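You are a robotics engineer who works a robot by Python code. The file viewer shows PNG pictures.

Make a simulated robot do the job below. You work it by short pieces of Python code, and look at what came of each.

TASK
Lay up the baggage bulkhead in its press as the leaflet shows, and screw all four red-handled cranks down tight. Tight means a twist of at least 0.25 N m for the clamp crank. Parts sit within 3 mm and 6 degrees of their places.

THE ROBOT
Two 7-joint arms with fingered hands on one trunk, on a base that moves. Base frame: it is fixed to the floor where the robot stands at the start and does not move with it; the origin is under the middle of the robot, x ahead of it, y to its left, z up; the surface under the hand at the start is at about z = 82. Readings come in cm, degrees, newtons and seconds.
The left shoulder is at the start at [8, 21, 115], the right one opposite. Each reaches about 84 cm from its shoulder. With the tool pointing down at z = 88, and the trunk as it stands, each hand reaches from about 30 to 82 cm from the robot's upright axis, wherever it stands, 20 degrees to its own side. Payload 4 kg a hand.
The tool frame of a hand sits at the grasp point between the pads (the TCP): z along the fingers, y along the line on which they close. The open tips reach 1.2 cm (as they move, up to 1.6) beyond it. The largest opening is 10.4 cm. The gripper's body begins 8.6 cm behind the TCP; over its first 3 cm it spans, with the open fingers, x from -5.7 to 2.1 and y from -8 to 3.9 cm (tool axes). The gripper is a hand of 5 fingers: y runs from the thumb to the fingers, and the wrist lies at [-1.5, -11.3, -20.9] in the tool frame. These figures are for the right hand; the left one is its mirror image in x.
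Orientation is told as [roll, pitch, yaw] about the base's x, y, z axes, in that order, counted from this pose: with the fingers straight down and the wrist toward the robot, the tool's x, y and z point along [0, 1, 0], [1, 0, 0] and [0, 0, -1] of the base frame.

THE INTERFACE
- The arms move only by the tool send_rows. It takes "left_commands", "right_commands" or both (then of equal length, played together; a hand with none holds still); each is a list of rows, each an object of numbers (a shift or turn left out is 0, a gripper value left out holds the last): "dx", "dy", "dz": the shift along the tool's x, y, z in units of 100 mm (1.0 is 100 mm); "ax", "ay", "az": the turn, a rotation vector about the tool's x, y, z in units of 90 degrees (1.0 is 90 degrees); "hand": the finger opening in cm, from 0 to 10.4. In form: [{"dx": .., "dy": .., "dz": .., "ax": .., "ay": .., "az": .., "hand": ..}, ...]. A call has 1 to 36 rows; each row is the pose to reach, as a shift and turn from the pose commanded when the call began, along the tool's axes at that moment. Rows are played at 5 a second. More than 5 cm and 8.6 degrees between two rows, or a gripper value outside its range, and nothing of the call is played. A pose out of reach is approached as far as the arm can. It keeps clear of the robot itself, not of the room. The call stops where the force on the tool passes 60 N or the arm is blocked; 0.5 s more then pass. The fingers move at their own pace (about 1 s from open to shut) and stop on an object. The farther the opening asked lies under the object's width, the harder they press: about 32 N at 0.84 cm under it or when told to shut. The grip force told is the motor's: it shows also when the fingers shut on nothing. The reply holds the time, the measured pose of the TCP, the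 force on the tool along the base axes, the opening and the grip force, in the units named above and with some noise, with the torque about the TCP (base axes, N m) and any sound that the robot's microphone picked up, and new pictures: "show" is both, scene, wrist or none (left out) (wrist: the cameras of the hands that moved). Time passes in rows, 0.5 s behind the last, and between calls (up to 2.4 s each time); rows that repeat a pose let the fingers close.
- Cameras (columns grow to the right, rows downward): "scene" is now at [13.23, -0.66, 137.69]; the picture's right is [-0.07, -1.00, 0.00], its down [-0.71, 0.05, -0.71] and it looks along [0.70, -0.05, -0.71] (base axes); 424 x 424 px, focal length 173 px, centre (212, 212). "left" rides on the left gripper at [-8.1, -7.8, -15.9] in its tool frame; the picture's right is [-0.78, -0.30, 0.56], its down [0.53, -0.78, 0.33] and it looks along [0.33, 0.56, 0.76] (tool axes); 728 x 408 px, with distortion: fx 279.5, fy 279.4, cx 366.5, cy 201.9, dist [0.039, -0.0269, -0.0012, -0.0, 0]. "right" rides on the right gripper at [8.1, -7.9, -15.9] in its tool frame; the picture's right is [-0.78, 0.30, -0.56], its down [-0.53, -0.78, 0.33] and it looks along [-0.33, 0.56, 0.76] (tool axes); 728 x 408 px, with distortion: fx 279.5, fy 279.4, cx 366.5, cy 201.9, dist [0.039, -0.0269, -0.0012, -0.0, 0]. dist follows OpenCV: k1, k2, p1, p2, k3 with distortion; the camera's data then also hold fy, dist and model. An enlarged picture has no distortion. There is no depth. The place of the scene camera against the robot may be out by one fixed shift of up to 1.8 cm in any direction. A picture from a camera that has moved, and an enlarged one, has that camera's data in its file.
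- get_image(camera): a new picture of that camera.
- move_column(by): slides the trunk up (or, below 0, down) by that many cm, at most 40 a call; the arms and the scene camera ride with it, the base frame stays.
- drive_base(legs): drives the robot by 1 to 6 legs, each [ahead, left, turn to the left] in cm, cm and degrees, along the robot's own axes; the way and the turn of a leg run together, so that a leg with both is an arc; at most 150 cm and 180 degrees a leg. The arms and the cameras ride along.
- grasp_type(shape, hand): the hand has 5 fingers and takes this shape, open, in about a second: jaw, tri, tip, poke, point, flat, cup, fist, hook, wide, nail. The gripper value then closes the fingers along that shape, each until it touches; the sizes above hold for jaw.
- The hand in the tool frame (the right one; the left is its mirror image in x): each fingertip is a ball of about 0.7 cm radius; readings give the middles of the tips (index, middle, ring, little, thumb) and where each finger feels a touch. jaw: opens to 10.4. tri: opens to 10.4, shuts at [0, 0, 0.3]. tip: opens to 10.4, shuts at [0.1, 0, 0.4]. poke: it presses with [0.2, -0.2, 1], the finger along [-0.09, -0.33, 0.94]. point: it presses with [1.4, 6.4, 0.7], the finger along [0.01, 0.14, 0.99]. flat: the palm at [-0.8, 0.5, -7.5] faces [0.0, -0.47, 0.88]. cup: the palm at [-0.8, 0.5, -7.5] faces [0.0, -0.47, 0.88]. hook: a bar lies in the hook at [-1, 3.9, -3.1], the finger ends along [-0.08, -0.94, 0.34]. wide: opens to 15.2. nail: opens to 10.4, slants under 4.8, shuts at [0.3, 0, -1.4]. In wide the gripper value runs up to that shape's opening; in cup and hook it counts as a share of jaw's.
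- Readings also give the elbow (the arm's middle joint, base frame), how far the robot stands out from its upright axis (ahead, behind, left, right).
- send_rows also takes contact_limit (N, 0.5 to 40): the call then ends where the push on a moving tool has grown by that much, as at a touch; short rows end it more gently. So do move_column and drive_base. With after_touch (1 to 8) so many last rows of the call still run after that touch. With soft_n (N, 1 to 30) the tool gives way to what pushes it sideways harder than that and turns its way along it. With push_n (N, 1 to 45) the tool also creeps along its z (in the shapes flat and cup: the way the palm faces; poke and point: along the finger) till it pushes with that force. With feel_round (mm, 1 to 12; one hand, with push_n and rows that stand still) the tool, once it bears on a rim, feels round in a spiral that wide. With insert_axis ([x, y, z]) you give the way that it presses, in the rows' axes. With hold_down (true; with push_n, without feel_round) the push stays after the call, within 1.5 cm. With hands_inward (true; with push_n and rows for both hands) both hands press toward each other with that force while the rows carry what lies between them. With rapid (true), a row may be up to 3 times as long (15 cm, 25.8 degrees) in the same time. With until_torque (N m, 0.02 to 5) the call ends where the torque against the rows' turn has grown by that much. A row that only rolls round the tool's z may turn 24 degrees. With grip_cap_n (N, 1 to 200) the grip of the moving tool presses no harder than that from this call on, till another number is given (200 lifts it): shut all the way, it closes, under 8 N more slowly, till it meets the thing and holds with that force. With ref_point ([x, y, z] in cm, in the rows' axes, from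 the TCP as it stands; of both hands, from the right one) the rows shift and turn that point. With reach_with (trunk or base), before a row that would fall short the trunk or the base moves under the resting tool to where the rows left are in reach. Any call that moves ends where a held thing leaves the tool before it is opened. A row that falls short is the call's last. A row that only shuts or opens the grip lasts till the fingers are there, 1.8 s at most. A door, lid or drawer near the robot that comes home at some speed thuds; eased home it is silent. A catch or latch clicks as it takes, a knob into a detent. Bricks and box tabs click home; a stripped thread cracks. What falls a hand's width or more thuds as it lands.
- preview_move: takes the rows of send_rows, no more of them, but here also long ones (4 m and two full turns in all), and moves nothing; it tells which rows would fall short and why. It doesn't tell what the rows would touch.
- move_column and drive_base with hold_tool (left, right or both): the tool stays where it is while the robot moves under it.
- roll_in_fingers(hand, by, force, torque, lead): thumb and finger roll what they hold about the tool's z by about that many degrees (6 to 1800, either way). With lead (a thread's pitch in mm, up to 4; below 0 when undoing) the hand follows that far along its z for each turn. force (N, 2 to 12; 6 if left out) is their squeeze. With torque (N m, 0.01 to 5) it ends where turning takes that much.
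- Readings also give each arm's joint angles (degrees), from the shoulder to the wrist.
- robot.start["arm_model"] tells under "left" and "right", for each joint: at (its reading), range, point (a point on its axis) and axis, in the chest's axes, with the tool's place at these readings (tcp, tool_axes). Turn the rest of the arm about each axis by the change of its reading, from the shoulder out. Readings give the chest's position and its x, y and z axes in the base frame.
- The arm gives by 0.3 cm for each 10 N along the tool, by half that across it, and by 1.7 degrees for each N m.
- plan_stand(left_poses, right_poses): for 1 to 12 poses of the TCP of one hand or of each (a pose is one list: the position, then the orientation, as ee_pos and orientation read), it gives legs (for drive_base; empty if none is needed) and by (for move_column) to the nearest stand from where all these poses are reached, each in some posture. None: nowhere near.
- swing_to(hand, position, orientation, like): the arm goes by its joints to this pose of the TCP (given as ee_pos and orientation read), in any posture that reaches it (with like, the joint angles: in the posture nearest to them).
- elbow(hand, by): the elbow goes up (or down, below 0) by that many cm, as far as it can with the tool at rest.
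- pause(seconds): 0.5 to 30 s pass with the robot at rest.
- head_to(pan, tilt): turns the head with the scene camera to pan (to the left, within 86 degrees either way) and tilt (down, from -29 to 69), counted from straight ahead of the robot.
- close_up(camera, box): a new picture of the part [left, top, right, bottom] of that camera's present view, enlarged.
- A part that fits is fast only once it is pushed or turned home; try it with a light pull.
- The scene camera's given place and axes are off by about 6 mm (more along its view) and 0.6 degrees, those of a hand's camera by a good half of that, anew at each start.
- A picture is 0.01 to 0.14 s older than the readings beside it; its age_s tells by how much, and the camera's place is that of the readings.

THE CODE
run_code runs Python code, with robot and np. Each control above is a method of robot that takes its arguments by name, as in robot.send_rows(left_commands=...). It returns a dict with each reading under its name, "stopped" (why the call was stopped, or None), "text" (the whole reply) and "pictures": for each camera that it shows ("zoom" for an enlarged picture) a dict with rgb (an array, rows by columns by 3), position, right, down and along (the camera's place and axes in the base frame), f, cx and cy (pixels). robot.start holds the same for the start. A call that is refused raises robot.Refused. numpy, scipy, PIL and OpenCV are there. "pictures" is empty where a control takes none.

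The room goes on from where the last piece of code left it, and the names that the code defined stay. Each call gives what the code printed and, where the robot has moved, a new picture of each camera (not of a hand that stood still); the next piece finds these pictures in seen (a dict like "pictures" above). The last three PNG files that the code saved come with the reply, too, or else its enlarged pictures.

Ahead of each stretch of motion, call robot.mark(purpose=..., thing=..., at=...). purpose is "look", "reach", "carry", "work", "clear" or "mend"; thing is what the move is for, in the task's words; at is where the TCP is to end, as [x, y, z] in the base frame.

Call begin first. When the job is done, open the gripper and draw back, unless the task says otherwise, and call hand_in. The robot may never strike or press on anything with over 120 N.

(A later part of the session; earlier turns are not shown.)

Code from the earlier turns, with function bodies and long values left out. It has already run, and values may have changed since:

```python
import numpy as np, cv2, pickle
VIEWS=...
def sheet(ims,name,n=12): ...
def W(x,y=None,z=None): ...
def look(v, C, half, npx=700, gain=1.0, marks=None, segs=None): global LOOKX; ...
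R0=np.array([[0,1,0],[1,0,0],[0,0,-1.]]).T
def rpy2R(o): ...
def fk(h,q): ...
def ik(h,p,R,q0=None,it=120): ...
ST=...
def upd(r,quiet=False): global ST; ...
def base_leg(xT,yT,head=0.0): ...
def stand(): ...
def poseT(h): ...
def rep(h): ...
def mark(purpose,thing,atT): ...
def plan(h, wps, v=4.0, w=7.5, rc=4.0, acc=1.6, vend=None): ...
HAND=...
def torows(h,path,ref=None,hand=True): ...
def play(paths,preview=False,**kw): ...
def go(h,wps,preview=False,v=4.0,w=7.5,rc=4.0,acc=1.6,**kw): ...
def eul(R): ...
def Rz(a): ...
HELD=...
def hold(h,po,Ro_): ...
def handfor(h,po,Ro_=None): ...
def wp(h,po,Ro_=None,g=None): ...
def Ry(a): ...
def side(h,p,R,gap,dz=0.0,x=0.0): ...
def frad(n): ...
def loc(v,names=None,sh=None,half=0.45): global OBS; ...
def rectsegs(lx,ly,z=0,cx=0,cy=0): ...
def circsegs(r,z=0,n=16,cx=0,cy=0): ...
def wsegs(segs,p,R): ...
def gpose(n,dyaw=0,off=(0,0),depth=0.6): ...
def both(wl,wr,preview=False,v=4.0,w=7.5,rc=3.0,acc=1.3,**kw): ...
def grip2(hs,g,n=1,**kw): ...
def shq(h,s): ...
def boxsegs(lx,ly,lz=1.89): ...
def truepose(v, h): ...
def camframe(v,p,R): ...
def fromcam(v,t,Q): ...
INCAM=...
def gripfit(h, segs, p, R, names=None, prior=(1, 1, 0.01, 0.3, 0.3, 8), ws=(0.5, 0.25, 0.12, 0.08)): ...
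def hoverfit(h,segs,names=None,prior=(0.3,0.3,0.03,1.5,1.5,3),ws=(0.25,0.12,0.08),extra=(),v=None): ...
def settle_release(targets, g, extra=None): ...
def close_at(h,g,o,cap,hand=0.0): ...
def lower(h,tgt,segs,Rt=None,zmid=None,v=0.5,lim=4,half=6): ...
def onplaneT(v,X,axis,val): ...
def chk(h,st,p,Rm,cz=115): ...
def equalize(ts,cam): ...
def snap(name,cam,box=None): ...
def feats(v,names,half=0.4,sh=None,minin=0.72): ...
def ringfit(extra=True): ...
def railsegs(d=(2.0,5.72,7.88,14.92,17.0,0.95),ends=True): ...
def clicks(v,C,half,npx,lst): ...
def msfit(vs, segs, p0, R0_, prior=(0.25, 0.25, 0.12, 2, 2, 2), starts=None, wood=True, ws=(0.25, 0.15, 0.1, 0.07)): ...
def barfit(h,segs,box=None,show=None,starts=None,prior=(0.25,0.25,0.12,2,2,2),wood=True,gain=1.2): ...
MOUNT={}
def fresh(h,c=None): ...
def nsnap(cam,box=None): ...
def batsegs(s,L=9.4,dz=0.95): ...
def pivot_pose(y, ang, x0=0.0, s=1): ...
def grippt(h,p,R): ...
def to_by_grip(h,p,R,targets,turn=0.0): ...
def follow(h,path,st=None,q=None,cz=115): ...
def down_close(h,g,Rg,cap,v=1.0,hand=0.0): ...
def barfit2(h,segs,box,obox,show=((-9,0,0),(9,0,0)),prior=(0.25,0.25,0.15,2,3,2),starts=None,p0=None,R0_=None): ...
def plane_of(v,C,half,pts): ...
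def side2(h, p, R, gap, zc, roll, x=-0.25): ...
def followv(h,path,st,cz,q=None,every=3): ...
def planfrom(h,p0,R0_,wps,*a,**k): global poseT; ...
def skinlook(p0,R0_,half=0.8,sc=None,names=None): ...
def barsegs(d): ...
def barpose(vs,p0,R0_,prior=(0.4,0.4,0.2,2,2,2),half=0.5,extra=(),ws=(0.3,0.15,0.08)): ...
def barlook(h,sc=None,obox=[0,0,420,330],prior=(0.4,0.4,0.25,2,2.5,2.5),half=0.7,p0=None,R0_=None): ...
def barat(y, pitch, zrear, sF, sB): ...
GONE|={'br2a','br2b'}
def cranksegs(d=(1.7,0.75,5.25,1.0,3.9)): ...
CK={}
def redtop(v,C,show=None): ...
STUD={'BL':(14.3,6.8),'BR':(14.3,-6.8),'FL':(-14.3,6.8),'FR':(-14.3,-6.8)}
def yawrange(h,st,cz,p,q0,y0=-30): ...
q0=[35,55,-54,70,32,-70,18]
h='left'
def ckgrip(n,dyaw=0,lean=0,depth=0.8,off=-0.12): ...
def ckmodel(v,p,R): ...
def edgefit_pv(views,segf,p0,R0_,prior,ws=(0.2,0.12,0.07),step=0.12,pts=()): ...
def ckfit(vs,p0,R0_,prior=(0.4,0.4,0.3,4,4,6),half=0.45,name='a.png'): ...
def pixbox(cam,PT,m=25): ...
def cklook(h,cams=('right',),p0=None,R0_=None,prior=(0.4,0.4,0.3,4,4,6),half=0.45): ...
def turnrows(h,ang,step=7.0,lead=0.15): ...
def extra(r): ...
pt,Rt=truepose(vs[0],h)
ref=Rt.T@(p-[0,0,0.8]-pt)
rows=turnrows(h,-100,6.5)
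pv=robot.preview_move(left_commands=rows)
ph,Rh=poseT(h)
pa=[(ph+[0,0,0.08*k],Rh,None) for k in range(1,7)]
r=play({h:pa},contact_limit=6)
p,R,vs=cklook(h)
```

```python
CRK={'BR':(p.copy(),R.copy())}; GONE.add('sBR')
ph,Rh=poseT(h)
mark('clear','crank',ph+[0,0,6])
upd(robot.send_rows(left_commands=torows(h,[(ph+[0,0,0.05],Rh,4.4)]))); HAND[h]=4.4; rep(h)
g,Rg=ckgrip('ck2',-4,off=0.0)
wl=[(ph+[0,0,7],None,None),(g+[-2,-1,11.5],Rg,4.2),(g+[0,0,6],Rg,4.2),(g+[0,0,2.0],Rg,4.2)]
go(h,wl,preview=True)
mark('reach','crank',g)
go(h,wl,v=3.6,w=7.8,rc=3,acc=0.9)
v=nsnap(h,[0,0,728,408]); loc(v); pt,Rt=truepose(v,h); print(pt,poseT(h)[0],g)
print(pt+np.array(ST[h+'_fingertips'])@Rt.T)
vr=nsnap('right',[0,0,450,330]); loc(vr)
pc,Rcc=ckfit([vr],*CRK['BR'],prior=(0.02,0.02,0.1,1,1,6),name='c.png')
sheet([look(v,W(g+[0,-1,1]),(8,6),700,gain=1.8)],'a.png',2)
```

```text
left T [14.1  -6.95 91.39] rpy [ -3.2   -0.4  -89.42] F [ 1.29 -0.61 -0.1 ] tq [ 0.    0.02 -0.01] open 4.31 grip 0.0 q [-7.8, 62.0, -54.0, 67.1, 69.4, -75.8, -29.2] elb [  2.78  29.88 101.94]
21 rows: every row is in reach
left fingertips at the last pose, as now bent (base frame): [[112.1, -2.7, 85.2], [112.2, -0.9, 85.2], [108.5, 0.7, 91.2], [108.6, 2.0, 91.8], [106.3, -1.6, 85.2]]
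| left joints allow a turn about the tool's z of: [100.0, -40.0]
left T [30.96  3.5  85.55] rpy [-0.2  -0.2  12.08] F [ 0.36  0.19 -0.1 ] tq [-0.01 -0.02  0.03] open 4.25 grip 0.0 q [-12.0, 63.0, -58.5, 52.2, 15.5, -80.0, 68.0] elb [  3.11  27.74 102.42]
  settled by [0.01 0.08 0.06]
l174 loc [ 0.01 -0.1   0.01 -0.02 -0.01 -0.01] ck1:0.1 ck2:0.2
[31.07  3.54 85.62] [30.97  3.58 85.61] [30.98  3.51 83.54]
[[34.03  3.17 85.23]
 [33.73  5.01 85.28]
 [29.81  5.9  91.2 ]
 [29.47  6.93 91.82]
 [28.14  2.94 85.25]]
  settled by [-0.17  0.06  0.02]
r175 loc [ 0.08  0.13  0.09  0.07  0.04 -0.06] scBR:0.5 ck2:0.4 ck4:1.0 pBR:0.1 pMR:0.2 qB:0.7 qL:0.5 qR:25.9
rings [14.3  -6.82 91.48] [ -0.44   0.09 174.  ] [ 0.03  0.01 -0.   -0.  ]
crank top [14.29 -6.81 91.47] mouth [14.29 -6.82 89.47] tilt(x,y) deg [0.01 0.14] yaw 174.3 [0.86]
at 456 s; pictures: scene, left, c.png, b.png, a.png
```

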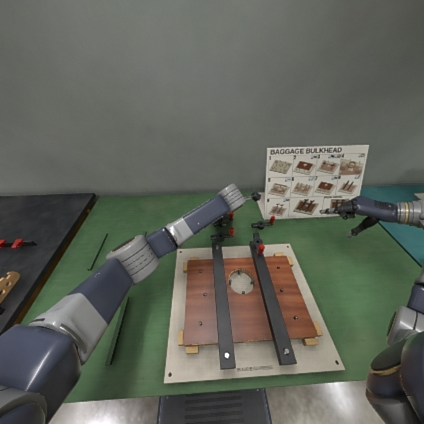

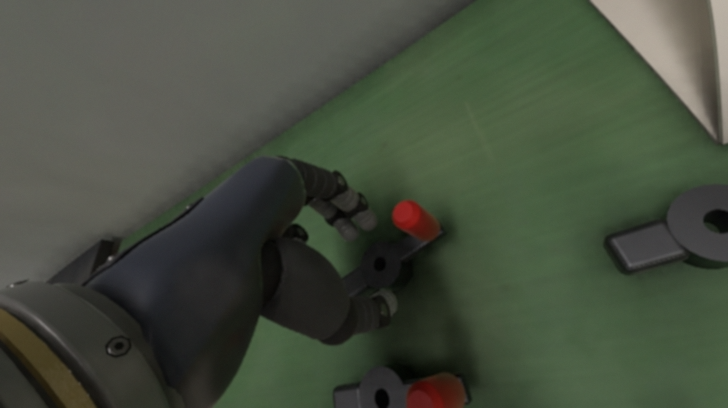

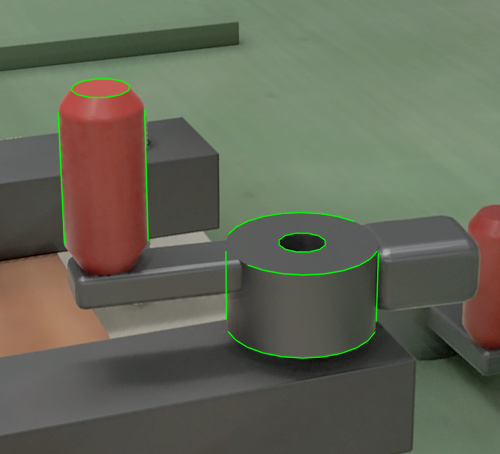

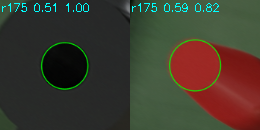

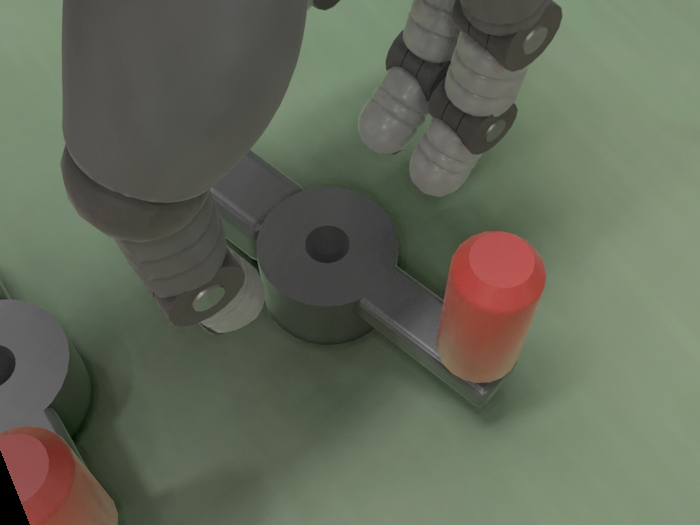

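```python
CRK['BR']=(pc,Rcc)
gc=g+(poseT(h)[0]-pt)+[0,0,0.0]
mark('reach','crank',gc)
down_close(h,gc,Rg,12,v=0.8)
GONE.add('ck2')
v=nsnap(h,[0,0,728,408]); loc(v); vr=nsnap('right',[0,0,450,330]); loc(vr)
p3,R3=ckfit([v,vr],*CK['ck2'],prior=(0.4,0.4,0.05,0.7,0.7,6),name='c.png')
INCAM[h]=camframe(v,p3,R3); hold(h,p3,R3); print(HELD[h][0])
assert np.linalg.norm(HELD[h][0][:2])<0.5 and abs(ST['left_opening']-2.5)<0.5
sB=np.array([14.3,6.8,89.96]); Rc=Rz(-92)
w=[wp(h,p3+[0,0,9.6],R3),wp(h,sB+[0,0,3.9],Rc),wp(h,sB+[0,0,2.55],Rc)]
mark('carry','crank',handfor(h,sB+[0,0,1.55],Rc)[0])
go(h,w,v=2.6,rc=2.0,acc=0.6)
p,R,vs=cklook(h,('right','scene'))
```

```text
left T [30.92  3.51 83.51] rpy [-0.2  -0.2  12.08] F [0.27 0.17 0.1 ] tq [ 0.01 -0.03 -0.02] open 2.58 grip 12.3 q [-12.0, 61.7, -60.3, 50.6, 15.4, -77.2, 69.5] elb [  3.11  27.98 102.17]
  tips [[-0.91, 2.06, 0.41], [0.87, 1.95, 0.26], [0.0, -2.0, 0.25]] touch [[-0.91, 1.58, 0.39], [0.57, 1.48, 0.38], None, None, [-0.31, -1.46, 0.29]]
  settled by [0.09 0.06 0.03]
l176 loc [0. 0. 0. 0. 0. 0.] 
  settled by [-0.17  0.07  0.02]
r177 loc [ 0.09  0.14  0.09  0.06  0.05 -0.06] scBR:0.5 ck4:0.8 pBR:0.1 pMR:0.1 qB:0.4 qL:0.6
rings [31.17  3.39 84.04] [ -0.01   0.91 -70.46] [-0.06  0.18 -0.02  0.01  0.13  0.13]
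crank top [31.18  3.39 84.04] mouth [31.16  3.41 82.04] tilt(x,y) deg [ 0.49 -0.61] yaw -70.8 [0.78, 0.6]
[-0.22  0.13 -0.5 ]
| left joints allow a turn about the tool's z of: [220.0, -110.0]
left T [14.03  6.94 91.71] rpy [-0.9  -0.4  -8.72] F [-0.15  0.58 -1.5 ] tq [-0.02  0.04  0.  ] open 2.58 grip 12.1 q [7.9, 51.8, -67.1, 105.0, 18.7, -100.1, 59.7] elb [-0.44 36.83 98.33]
  settled by [0.03 0.05 0.37]
l178 loc [ 0.11 -0.09  0.07  0.12 -0.08 -0.07] scBR:0.5 ck4:1.2 qB:0.7 qL:0.7 qR:0.6
  settled by [-0.17  0.06  0.02]
r179 loc [ 0.09  0.15  0.1   0.05  0.05 -0.06] scBR:0.6 ck4:0.9 pBR:0.1 qL:0.4
rings [14.09  6.52 92.51] [ -0.02   5.26 -92.03] [ 0. -0. -0.  0.]
crank top [14.13  6.54 92.47] mouth [14.14  6.72 90.48] tilt(x,y) deg [-0.56 -5.19] yaw -92.0 [0.8, 0.71, 0.37]
   slip [-0.05 -0.12 -0.02] [ 5.21 -0.64 -0.39]
at 463 s; pictures: scene, left, c.png, a.png, b.png
```

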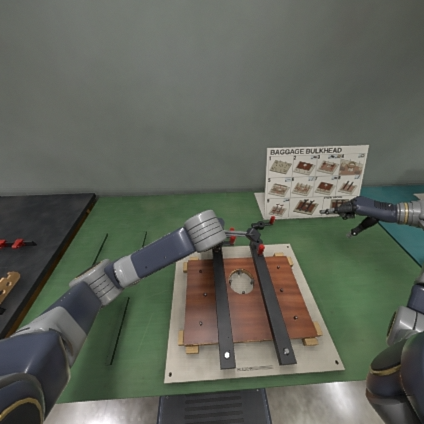

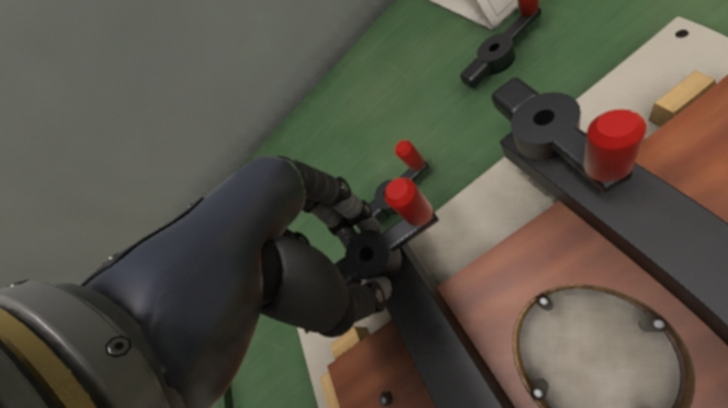

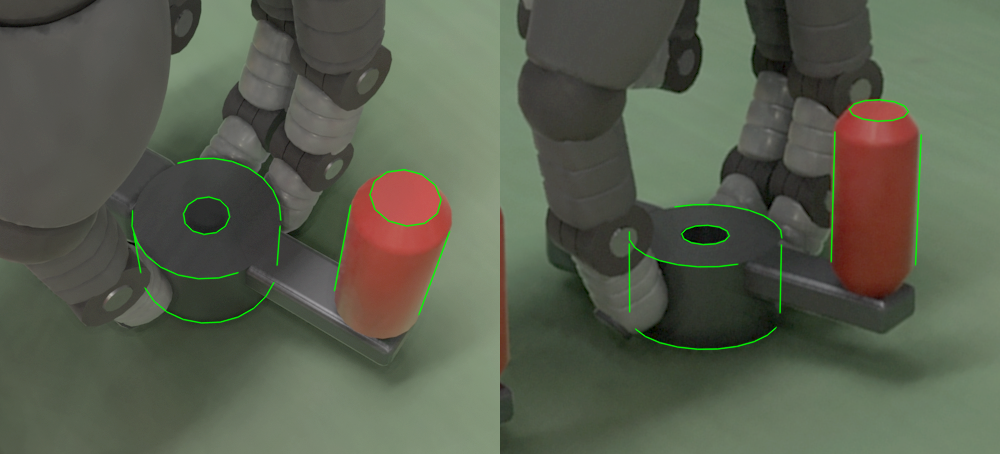

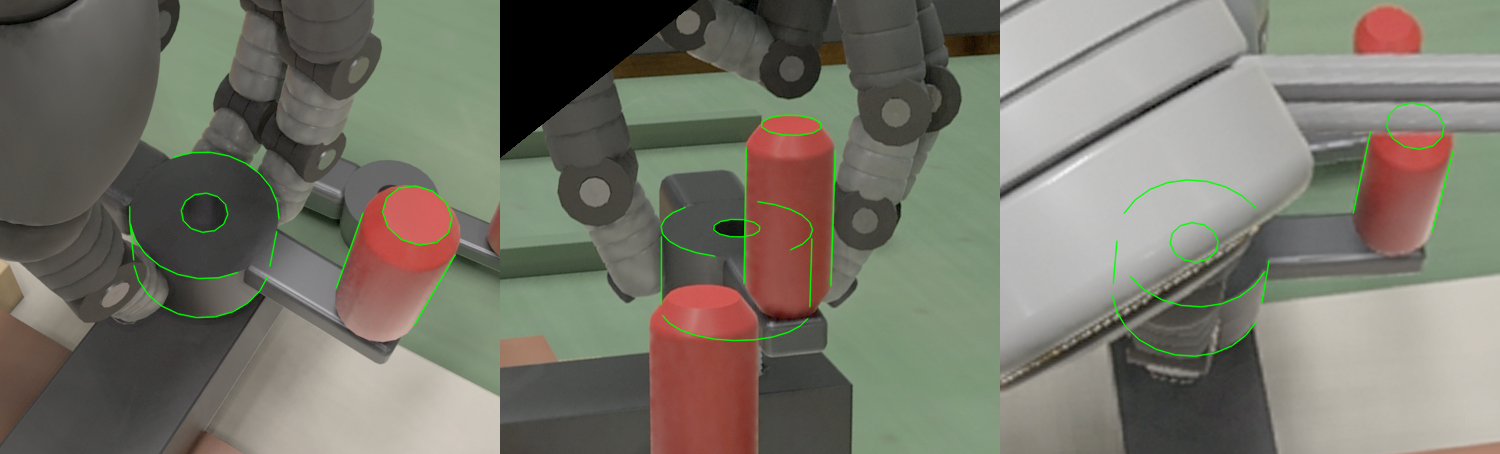

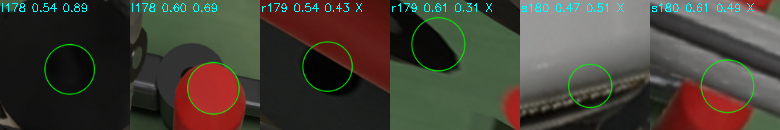

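```python
Rc=Rz(-92)
w=[wp(h,sB+[0,0,2.35],Rc),wp(h,sB+[0,0,1.42],Rc)]
r=go(h,w,v=0.18,w=1.3,acc=0.2,rc=0.05,contact_limit=3)
p,R,vs=cklook(h)
```

```text
| left joints allow a turn about the tool's z of: [220.0, -30.0]
left T [14.28  7.17 91.03] rpy [-6.1  -0.8  -8.72] F [-0.97 -0.66  0.2 ] tq [0.01 0.04 0.  ] open 2.57 grip 12.0 q [12.5, 47.3, -67.1, 106.6, 18.3, -94.3, 58.6] elb [-2.37 38.1  96.53]
  settled by [-0.09 -0.03 -0.15]
l181 loc [-0.06 -0.17 -0.04  0.07 -0.04 -0.04] scBL:0.1 scBR:0.4 ck1:0.5 ck4:1.1 qB:0.5 qL:0.5 qR:0.6
  settled by [-0.17  0.07  0.02]
r182 loc [ 0.08  0.15  0.11  0.06  0.05 -0.06] scBR:0.7 ck4:0.7 pBR:0.4 pMR:0.4 qB:0.4 qL:0.6
rings [14.27  6.79 91.53] [ -0.66   0.05 -90.79] [ 0.1   0.24  0.    0.    0.17 -0.01]
crank top [14.3   6.79 91.52] mouth [14.29  6.78 89.52] tilt(x,y) deg [0.26 0.02] yaw -90.9 [0.78, 0.66]
   slip [-0.04 -0.    0.01] [-0.03  0.14  1.22]
at 465 s; pictures: scene, left, a.png, b.png
```

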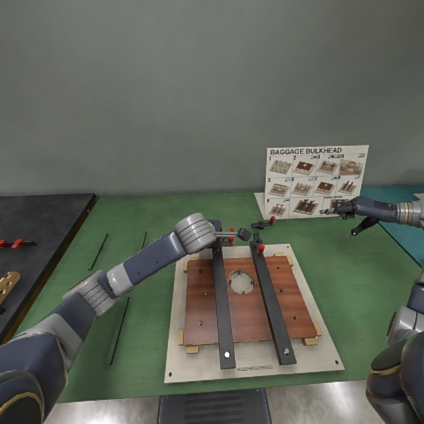

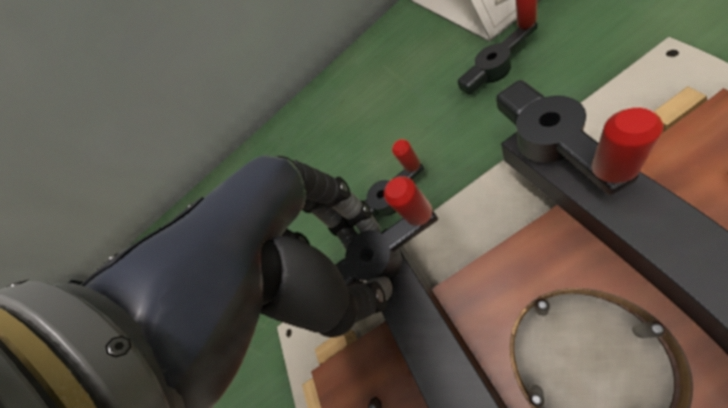

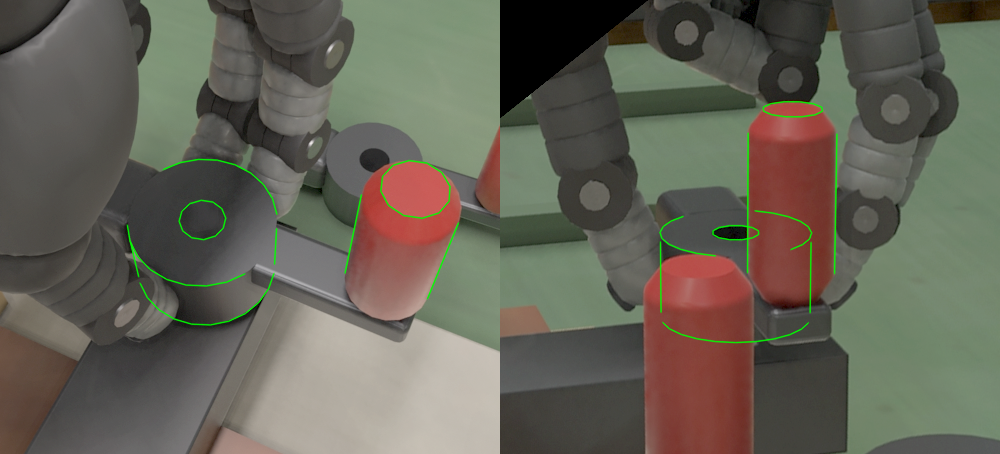

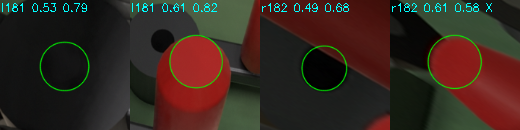

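```python
def start_thread(h,p,v,ang):
    pt,Rt=truepose(v,h); ref=Rt.T@(p-[0,0,0.8]-pt)
    rows=turnrows(h,ang,6.5)
    pv=robot.preview_move(**{h+'_commands':rows}); print(pv['text'][:160])
    assert 'every row is in reach' in pv['text']
    mark('work','crank',poseT(h)[0])
    r=upd(robot.send_rows(**{h+'_commands':rows},ref_point=[float(x) for x in ref],push_n=3,soft_n=3)); extra(r); rep(h)
    fresh(h); ph,Rh=poseT(h)
    r=play({h:[(ph+[0,0,z],Rh,None) for z in (0.12,0.25,0.38,0.38)]})
start_thread(h,p,vs[0],-90)
p,R,vs=cklook(h)
```

```text
every row is in reach
left fingertips at the last pose, as now bent (base frame): [[92.3, 4.2, 90.5], [94.0, 3.7, 90.4], [97.2, 5.1, 97.1], [98.3, 4.7, 97.4], [
| left joints allow a turn about the tool's z of: [80.0, -220.0]
left T [14.5   6.8  90.91] rpy [ -6.2   -0.5  -98.62] F [1.33 2.5  1.1 ] tq [ 0.04 -0.01  0.04] open 2.55 grip 11.5 q [13.7, 60.0, -59.3, 74.9, 83.6, -86.6, -46.0] elb [  1.29  39.54 101.54]
  settled by [ 0.26  0.15 -0.  ]
| left joints allow a turn about the tool's z of: [80.0, -220.0]
left T [14.64  6.93 90.94] rpy [ -6.2   -0.5  -98.52] F [-0.12  0.07 -5.6 ] tq [ 0.07 -0.01  0.04] open 2.49 grip 12.0 q [13.8, 60.1, -59.2, 75.2, 83.6, -86.7, -45.7] elb [  1.27  39.4  101.36]
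  settled by [0.04 0.03 0.12]
l183 loc [ 0.04 -0.19  0.13 -0.   -0.07  0.01] pBL:0.8 pML:1.7 pMR:0.5 qR:0.8
  settled by [-0.17  0.07  0.02]
r184 loc [ 0.08  0.11  0.1   0.09  0.05 -0.01] scBR:0.7 ck4:0.8 pBR:0.1 pMR:0.2
rings [14.27  6.82 91.52] [ -0.33  -0.21 179.34] [-0. -0.  0. -0.]
crank top [14.28  6.8  91.47] mouth [14.28  6.81 89.47] tilt(x,y) deg [-0.12 -0.43] yaw 179.7 [0.74, 0.38]
   slip [ 0.04  0.02 -0.06] [ 0.1  -0.27  0.37]
at 469 s; pictures: scene, left, a.png, b.png
```

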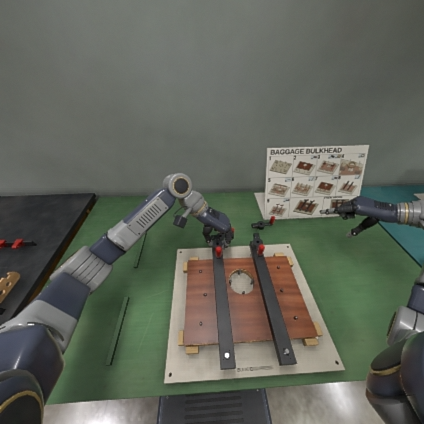

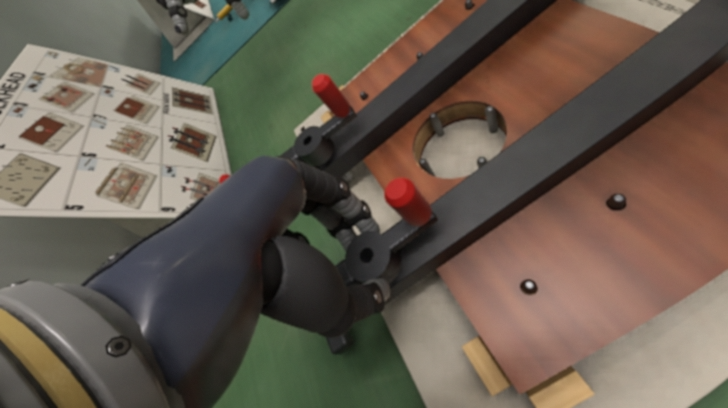

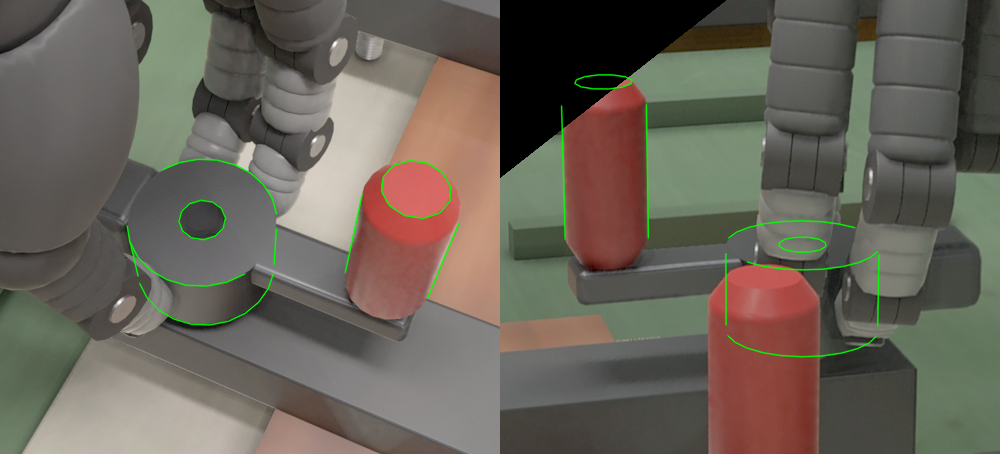

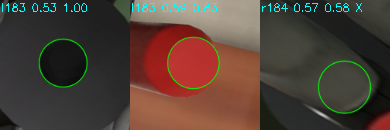

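```python
CRK['BL']=(p.copy(),R.copy()); GONE.add('sBL')
u=VIEWS['r167']; pT=np.array([14.22,-6.82,91.1]); RT=rpy2R((-3.2,-0.8,10.2))
segs=[]
for y in np.arange(-9,7,1): segs.append((W(pT+RT@[0,y,1]),W(pT+RT@[0,y,-13])))
for z in np.arange(-13,1.1,1): segs.append((W(pT+RT@[0,-9,z]),W(pT+RT@[0,6,z])))
a=look(u,W(pT+[-1,0,6]),(9,9),750,gain=2.0); b=look(u,W(pT+[-1,0,6]),(9,9),750,gain=2.0,segs=segs,marks=[W(pT+RT@[0,-5,-5])])
sheet([a,b],'a.png',2)
```

```text
at 469 s; pictures: a.png
```

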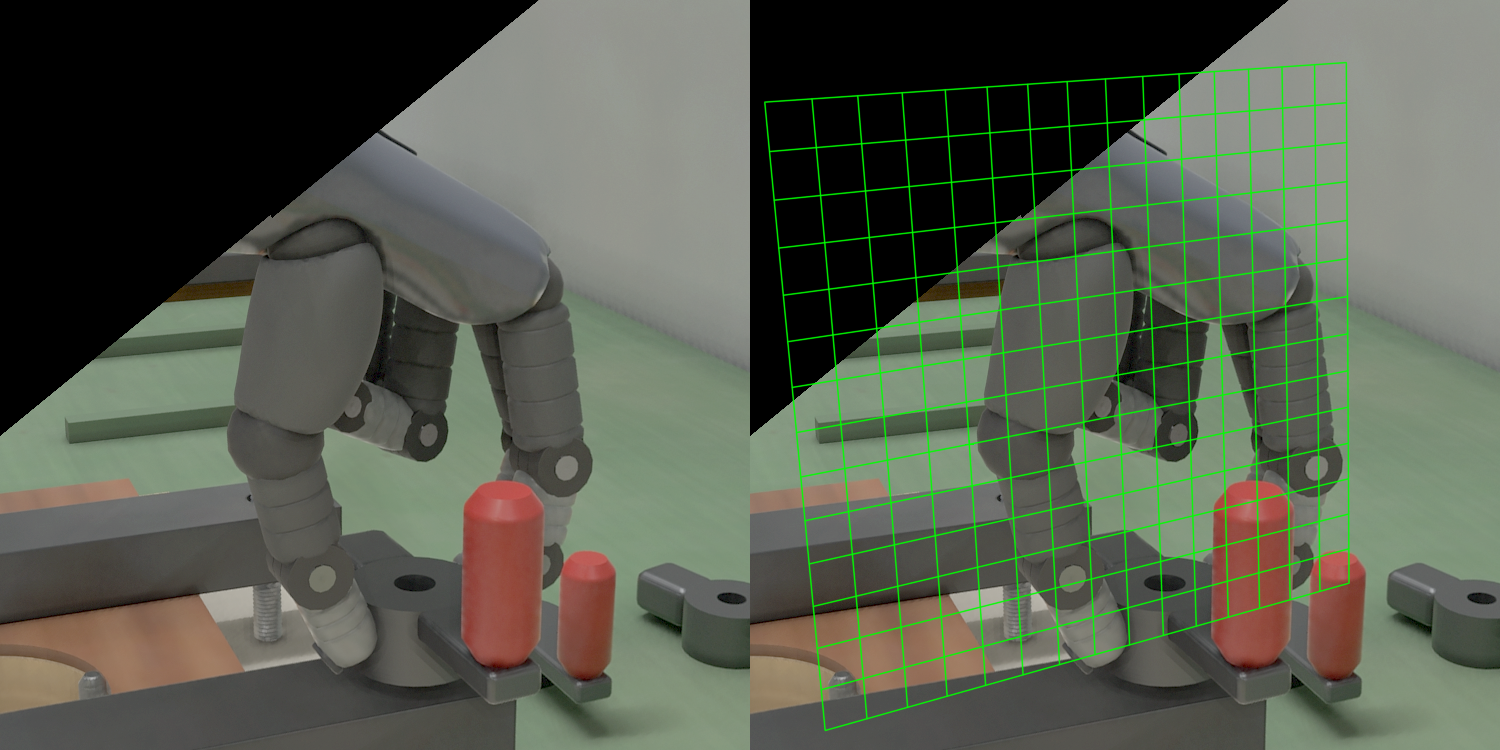

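```python
ph,Rh=poseT(h)
mark('clear','crank',ph+[0,0,6])
upd(robot.send_rows(left_commands=torows(h,[(ph+[0,0,0.05],Rh,4.4)]))); HAND[h]=4.4; rep(h)
g,Rg=ckgrip('ck1',6,off=0.0)
wl=[(ph+[0,0,7],None,None),(g+[1.0,0,14.5],Rg,4.0),(g+[0.6,0,7],Rg,4.0),(g+[0.1,0,2.0],Rg,4.0)]
go(h,wl,preview=True)
mark('reach','crank',g)
go(h,wl,v=3.0,w=7.8,rc=2.5,acc=0.7)
v=nsnap(h,[0,0,728,408]); loc(v); pt,Rt=truepose(v,h); print(pt,poseT(h)[0],g)
print(pt+np.array(ST[h+'_fingertips'])@Rt.T)
vr=nsnap('right',[0,0,450,330]); loc(vr)
pc,Rcc=ckfit([vr],*CRK['BL'],prior=(0.02,0.02,0.1,1,1,6),name=None)
sheet([look(v,W(g+[-2,0,3]),(8,6),700,gain=1.8),look(vr,W(g+[-3,0,6]),(8,6),700,gain=1.8)],'a.png',2)
```

```text
left T [14.51  6.82 91.16] rpy [ -6.1   -0.6  -98.52] F [-0.75  0.95 -0.2 ] tq [-0.    0.01 -0.04] open 4.27 grip 0.0 q [13.7, 60.3, -59.0, 75.0, 83.7, -86.9, -45.8] elb [  1.65  39.45 101.57]
23 rows: every row is in reach
left fingertips at the last pose, as now bent (base frame): [[104.8, 0.1, 85.2], [105.0, 1.9, 85.2], [101.6, 3.8, 91.2], [101.6, 5.1, 91.8], [99.0, 1.6, 85.3]]
| left joints allow a turn about the tool's z of: [140.0, -80.0]
left T [23.35  4.75 85.62] rpy [ 0.2  -0.1   8.18] F [-0.05  0.61  0.4 ] tq [-0.    0.01 -0.03] open 4.02 grip 0.1 q [-1.0, 59.9, -72.6, 75.7, 20.1, -88.4, 75.8] elb [  2.61  33.21 101.63]
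l185 loc [-0.01  0.03 -0.02 -0.02 -0.   -0.06] scBL:0.2 ck1:0.6 ck4:0.4
[23.3   4.77 85.68] [23.32  4.75 85.67] [23.06  4.76 83.55]
[[26.15  4.25 85.25]
 [25.94  6.12 85.28]
 [22.31  7.17 91.36]
 [21.86  8.34 91.84]
 [20.5   4.47 85.37]]
  settled by [-0.17  0.07  0.02]
r186 loc [ 0.07  0.13  0.08  0.08  0.02 -0.06] scBR:0.7 ck4:1.1 pBR:0.1 pMR:0.3 qB:0.8 qL:0.5
rings [14.3   6.79 91.48] [ -0.43   0.12 179.71] [-0.03 -0.01]
crank top [14.31  6.8  91.48] mouth [14.3   6.8  89.48] tilt(x,y) deg [ 0.38 -0.04] yaw 177.2 [0.6]
at 477 s; pictures: scene, left, a.png
```

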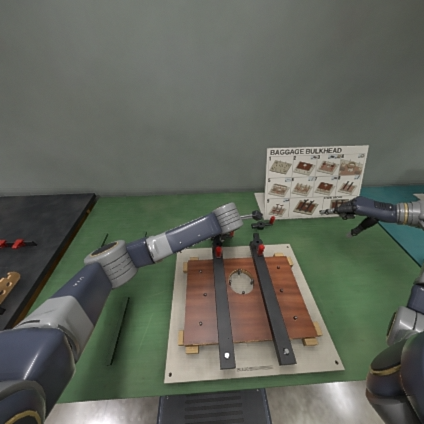

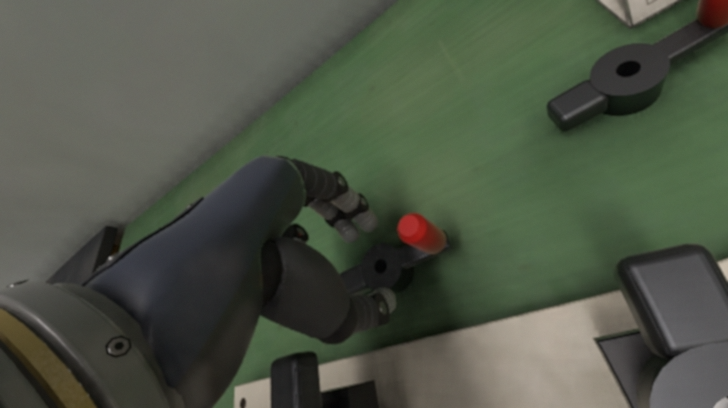

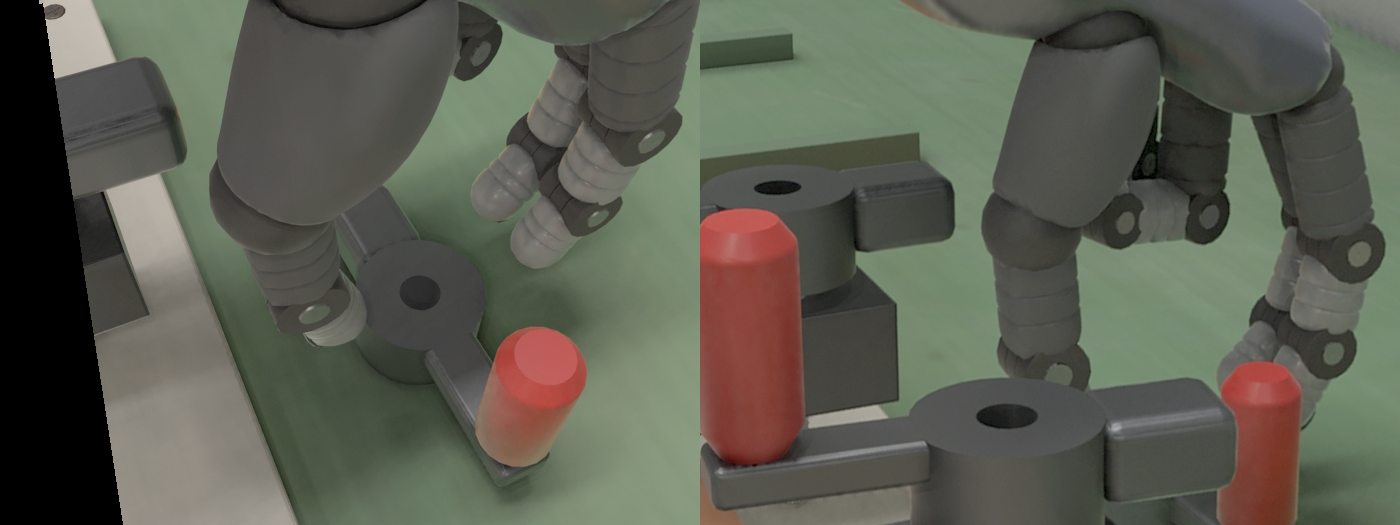

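```python
CRK['BL']=(pc,Rcc)
gc=g+(poseT(h)[0]-pt)+[0.03,-0.03,0.0]
mark('reach','crank',gc)
down_close(h,gc,Rg,12,v=0.8)
GONE.add('ck1')
v=nsnap(h,[0,0,728,408]); loc(v)
p3,R3=ckfit([v],*CK['ck1'],prior=(0.4,0.4,0.03,0.7,0.7,6),name='c.png')
INCAM[h]=camframe(v,p3,R3); hold(h,p3,R3); print(HELD[h][0])
def yawrange(h,st,cz,p,q0,y0=-50):
    o=np.array([st[0]+0.35,st[1],cz])
    q,e=ik(h,p-o,Rz(y0)@R0,q0,it=200)
    if e>0.05: return None
    out=[]; zmin=999
    for s in (1,-1):
        qq=q.copy(); y=y0
        while abs(y-y0)<110:
            q2,e=ik(h,p-o,Rz(y+10*s)@R0,qq,it=40)
            if e>0.05 or q2[3]>142 or q2[3]<10 or abs(q2[5])>112: break
            qq=q2; y+=10*s; zmin=min(zmin,fk(h,qq)[2][3][2]+cz)
        out.append(y)
    return out+[int(zmin),np.round(q).astype(int).tolist()]
for st,cz in [((-49,-24),117),((-49,-16),117),((-49,-24),121),((-47,-16),121),((-47,-10),121),((-52,-24),117)]:
    o=np.array([st[0]+0.35,st[1],cz]); s=''
    for lean in (0,5,10):
        g4,R4=ckgrip('ck4',0,lean); q,e=ik('left',g4-o,R4,q0); s+='lean %d e%.1f q4 %d; '%(lean,e,q[3])
    print(st,cz,s)
    print('  ',{k:yawrange('left',st,cz,np.array([*STUD[k],91.0]),q0) for k in ('FL','FR')})
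```

```text
left T [23.01  4.7  83.49] rpy [0.2  0.   8.38] F [ 0.37 -1.45 -0.2 ] tq [-0.01  0.03  0.02] open 2.46 grip 11.0 q [-1.4, 57.6, -73.5, 74.1, 18.3, -86.4, 77.0] elb [  2.23  32.95 100.69]
  tips [[-0.8, 1.88, 0.41], [0.85, 1.92, 0.38], [-0.05, -2.15, 0.28]] touch [[-0.6, 1.32, 0.43], [0.72, 1.55, 0.31], None, None, [0.09, -1.62, 0.34]]
  settled by [0.09 0.04 0.05]
l187 loc [ 0.06  0.05 -0.02  0.01 -0.01 -0.01] ck4:0.1
rings [23.    4.79 84.01] [  0.01  -0.06 -88.52] [-0.  0.  0. -0.]
crank top [23.02  4.8  83.98] mouth [23.03  4.79 81.98] tilt(x,y) deg [-0.24  0.15] yaw -88.4 [0.78]
[ 0.07 -0.07 -0.44]
(-49, -24) 117 lean 0 e0.0 q4 3; lean 5 e0.0 q4 20; lean 10 e0.0 q4 29; 
   {'FL': [40, -80, 87, [91, 36, -60, 115, 73, -104, -45]], 'FR': [10, -120, 87, [78, 29, -71, 129, 56, -99, -23]]}
(-49, -16) 117 lean 0 e1.4 q4 2; lean 5 e0.2 q4 2; lean 10 e0.0 q4 15; 
   {'FL': [20, -100, 87, [86, 31, -67, 125, 64, -102, -32]], 'FR': [-10, -140, 89, [59, 30, -75, 131, 44, -95, -5]]}
(-49, -24) 121 lean 0 e0.7 q4 2; lean 5 e0.0 q4 9; lean 10 e0.0 q4 21; 
   {'FL': [60, -90, 91, [97, 30, -66, 113, 67, -102, -52]], 'FR': [40, -130, 91, [91, 18, -84, 127, 47, -98, -34]]}
(-47, -16) 121 lean 0 e0.7 q4 2; lean 5 e0.0 q4 10; lean 10 e0.0 q4 20; 
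   {'FL': [60, -100, 91, [104, 17, -80, 126, 54, -105, -46]], 'FR': [20, -150, 91, [88, 15, -102, 132, 33, -93, -19]]}
(-47, -10) 121 lean 0 e2.3 q4 2; lean 5 e1.3 q4 2; lean 10 e0.4 q4 2; 
   {'FL': [30, -120, 91, [107, 12, -96, 131, 44, -102, -38]], 'FR': [60, -160, 91, [58, 19, -91, 129, 26, -89, -2]]}
(-52, -24) 117 lean 0 e2.3 q4 2; lean 5 e1.1 q4 2; lean 10 e0.0 q4 2; 
   {'FL': [40, -90, 88, [85, 40, -59, 110, 72, -101, -43]], 'FR': [10, -120, 89, [70, 33, -68, 124, 58, -96, -21]]}
at 480 s; pictures: scene, left, c.png, b.png
```

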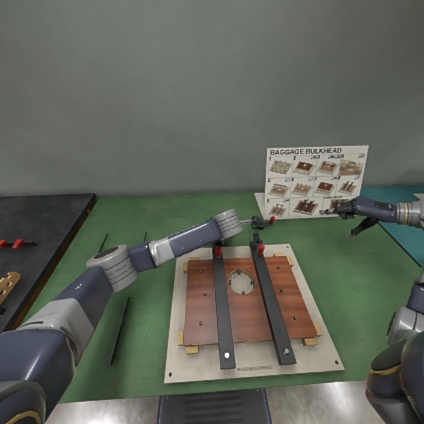

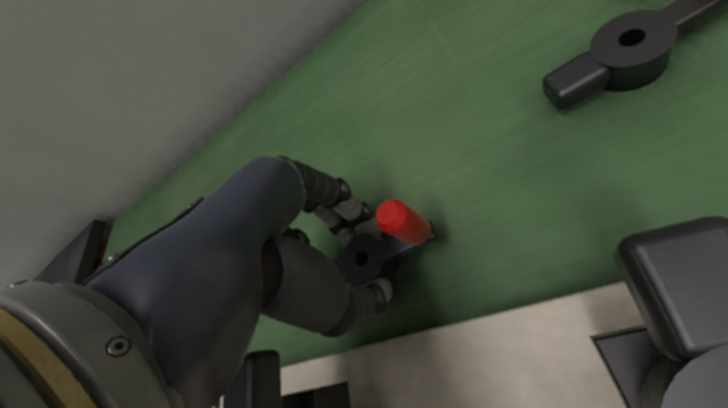

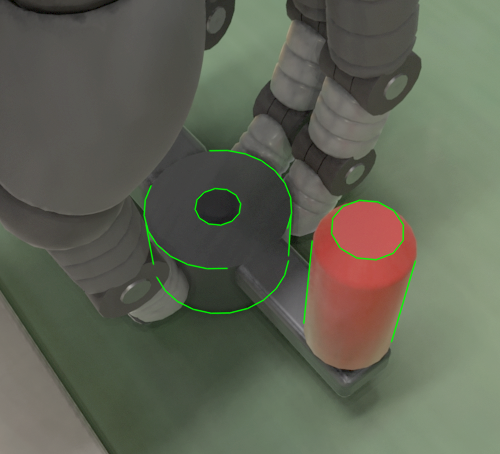

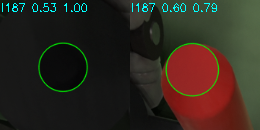

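```python
st=stand()[:2]; cz=ST['chest position'][2]; S2=np.array([-48.3,-24.]); d=np.r_[S2-st,0]; print(cz,d)
for up in (0,3):
    print('up',up)
    Rc=Rz(-90+10)
    wA=[wp(h,p3+[0,0,9.5],R3),wp(h,[22,20,97],Rc),wp(h,np.array([-2,9,99])-d,Rc)]
    q=followv(h,plan(h,wA),st,cz)
    pa,Ra=wA[-1][0]+d+[0,0,up],wA[-1][1]
    wB=[wp(h,[-14.3,6.8,95.5],Rc),wp(h,[-14.3,6.8,91.5],Rc)]+[wp(h,[-14.3,6.8,91.5],Rz(-80-a)) for a in (35,70)]
    q=followv(h,planfrom(h,pa,Ra,wB),S2,cz+up,q,every=2)
    g4,R4=ckgrip('ck4',0,4)
    wC=[(wB[-1][0]+[0,0,8],None,None),(g4+[-5,0,16],R4,None),(g4+[0,0,7],R4,None),(g4,R4,None)]
    q=followv(h,planfrom(h,wB[-1][0],wB[-1][1],wC),S2,cz+up,q,every=2)
    wD=[(g4+[-1.5,0,9],None,None),(np.array([10,-16,97.]),None,None),(np.array([-14.3,-6.8,95.]),Rz(-20)@Ry(-4)@R0,None),(np.array([-14.3,-6.8,91.]),None,None)]+[(np.array([-14.3,-6.8,91.]),Rz(-20-a)@Ry(-4)@R0,None) for a in (40,80)]
    q=followv(h,planfrom(h,g4,R4,wD),S2,cz+up,q,every=2)
    pr,Rr=poseT('right')
    followv('right',planfrom('right',pr+d+[0,0,up],Rr,[(np.array([-4,-33,97.]),Rz(85)@Ry(-28)@R0,None)]),S2,cz+up,every=2)
```

```text
117.26 [-17.74 -34.44   0.  ]
up 0
left worst 0.01 [  67.   58.  -60.  114.   41. -100.   36.] [[3, 33, 101], [4, 34, 104], [2, 41, 104], [-3, 49, 102], [-11, 54, 101], [-14, 55, 101]]
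left worst 0.02 [  96.   42.  -68.  115.   78. -100.  -46.] [[-33, 20, 100], [-37, 19, 97], [-45, 14, 93], [-45, 7, 89], [-46, 9, 90], [-46, 11, 91], [-45, 14, 93], [-45, 15, 94], [-44, 16, 94]]
left worst 0.01 [  1.  71. -63.  23.  37. -46.  34.] [[-44, 17, 95], [-41, 20, 98], [-37, 21, 100], [-31, 21, 102], [-25, 19, 104], [-20, 16, 106], [-15, 10, 108], [-12, 5, 110], [-12, 1, 109], [-12, 0, 107], [-12, -1, 107]]
left worst 0.02 [ 72.  64. -86. 109. 104. -84. -64.] [[-12, 0, 107], [-12, 2, 108], [-14, 6, 107], [-15, 9, 106], [-18, 12, 104], [-23, 16, 101], [-31, 19, 99], [-42, 19, 97], [-44, 20, 98], [-43, 22, 101], [-42, 23, 102], [-39, 23, 103], [-36, 23, 104], [-34, 23, 104], [-34, 23, 104]]
right worst 0.01 [ 42.  38. -41.  95.  90. -93. -56.] [[-32, -66, 97], [-32, -64, 95], [-32, -62, 94], [-31, -60, 93], [-30, -58, 93], [-28, -57, 93], [-28, -57, 93]]
up 3
left worst 0.01 [  67.   58.  -60.  114.   41. -100.   36.] [[3, 33, 101], [4, 34, 104], [2, 41, 104], [-3, 49, 102], [-11, 54, 101], [-14, 55, 101]]
left worst 0.02 [ 100.   88. -108.  114.  110.  -47.  -53.] [[-33, 20, 103], [-38, 18, 99], [-47, 12, 95], [-50, 24, 111], [-51, 25, 116], [-49, 26, 121], [-48, 26, 122], [-48, 26, 120], [-47, 26, 120]]
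left worst 0.02 [  -2.   77. -120.   16.   89.  -34.   39.] [[-47, 26, 120], [-48, 26, 123], [-42, 26, 126], [-34, 25, 130], [-26, 20, 133], [-20, 15, 133], [-15, 10, 131], [-12, 4, 127], [-10, 1, 121], [-11, -2, 116], [-11, -2, 115]]
left worst 0.01 [  57.  109. -129.  108.  -21.   42.   77.] [[-11, -2, 116], [-11, 1, 121], [-12, 4, 128], [-14, 6, 133], [-17, 8, 136], [-21, 12, 137], [-25, 16, 137], [-28, 21, 133], [-29, 22, 133], [-30, 22, 134], [-30, 22, 133], [-29, 22, 133], [-28, 22, 132], [-27, 21, 131], [-26, 21, 131]]
right worst 0.01 [ 43.  34. -42.  93.  88. -92. -60.] [[-33, -66, 100], [-33, -64, 98], [-32, -61, 96], [-32, -59, 95], [-31, -57, 95], [-30, -57, 95], [-30, -57, 95]]
at 480 s; pictures: none, as the robot has not moved
```

```python
Rc=Rz(-80)
wA=[wp(h,p3+[0,0,9.5],R3),wp(h,[22,20,97],Rc),wp(h,np.array([-7,9,98.5])-d,Rc)]
mark('carry','crank',[-14.3,6.8,91])
go(h,wA,v=3.4,rc=3,acc=0.7)
r=upd(robot.drive_base(legs=[base_leg(*S2)])); print(stand(),ST['time']); rep('left'); rep('right')
v=nsnap(h,[0,0,728,408]); loc(v)
pa,Ra=fromcam(v,*INCAM[h]); p,R=ckfit([v],pa,Ra,prior=(0.3,0.3,0.05,4,4,6),name='c.png'); print('slip',p-pa,eul(R@Ra.T)); INCAM[h]=camframe(v,p,R); hold(h,p,R)
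sB=np.array([-14.3,6.8,89.96])
wl=[wp(h,sB+[0,0,4.5],Rc),wp(h,sB+[0,0,2.55],Rc)]
wr=[(np.array([-5,-31,97.]),Rz(85)@Ry(-28)@R0,None)]
both(wl,wr,preview=True,v=3,acc=0.7)
Rp=wr[0][1]; c=wr[0][0]+Rp@MOUNT['right'][0]; C=(Rp@MOUNT['right'][1]).T; print(c)
for s in [(-14.3,6.8,90),(-14.3,6.8,96),(-14.3,-6.8,90),(-14.3,-6.8,96),(14.3,-6.8,92),(14.3,6.8,92),(-17,-20,84)]:
    q=C@(np.array(s)-c); print(s,q[:2]/q[2]*279.5+[366,202])
```

```text
| left joints allow a turn about the tool's z of: [180.0, -80.0]
left T [10.65 43.47 97.7 ] rpy [-0.1   0.2  16.98] F [ 0.05  0.22 -1.8 ] tq [ 0.01 -0.02  0.02] open 2.49 grip 12.2 q [75.7, 53.6, -61.9, 124.7, 41.6, -102.5, 35.9] elb [-18.99  54.87  98.79]
[-48.44 -23.94  -0.02] 488.1
left T [-6.93  8.84 97.79] rpy [ 0.    0.2  16.78] F [ 0.07  0.53 -2.1 ] tq [ 0.03 -0.    0.02] open 2.4 grip 12.1 q [75.7, 53.7, -61.9, 124.7, 41.7, -102.5, 35.9] elb [-36.38  20.39  98.65]
right T [ -1.63 -66.45  97.01] rpy [  0.2  -27.9   54.98] F [-0.34 -0.29  0.5 ] tq [-0.    0.01  0.  ] open 10.21 grip 0.0 q [67.5, 52.1, -26.6, 64.3, 91.0, -104.9, -72.5] elb [-32.54 -65.89  97.35]
  settled by [ 0.2  -0.   -0.04]
l188 loc [-0.06  0.01 -0.08  0.03  0.02 -0.01] scFL:0.8 scBL:0.4 pFL:1.1 pMR:2.4 qL:1.6 qR:1.7 sFR:0.8
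rings [-6.8   8.96 98.33] [  0.06   2.4  -80.16] [ 0. -0. -0.  0.]
crank top [-6.78  9.   98.26] mouth [-6.79  9.09 96.26] tilt(x,y) deg [ 0.21 -2.52] yaw -79.8 [0.77]
slip [ 0.02  0.05 -0.07] [2.87 0.29 0.4 ]
18 rows: every row is in reach
left fingertips at the last pose, as now bent (base frame): [[67.9, 11.5, 91.6], [67.9, 13.3, 91.5], [65.5, 15.1, 98.4], [65.4, 16.3, 98.8], [64.0, 12.2, 91.7]]
right fingertips at the last pose, as now bent (base frame): [[67.7, -21.6, 99.4], [66.0, -29.2, 101.0], [67.3, -30.4, 101.5], [68.3, -31.2, 102.1], [64.2, -31.4, 94.0]]
[-14.2  -44.64 107.33]
(-14.3, 6.8, 90) [282.84  98.22]
(-14.3, 6.8, 96) [301.09  68.96]
(-14.3, -6.8, 90) [265.55 125.52]
(-14.3, -6.8, 96) [288.31  89.01]
(14.3, -6.8, 92) [421.98 214.29]
(14.3, 6.8, 92) [407.16 175.5 ]
(-17, -20, 84) [184.09 200.67]
at 488 s; pictures: scene, right, left, c.png, b.png
```

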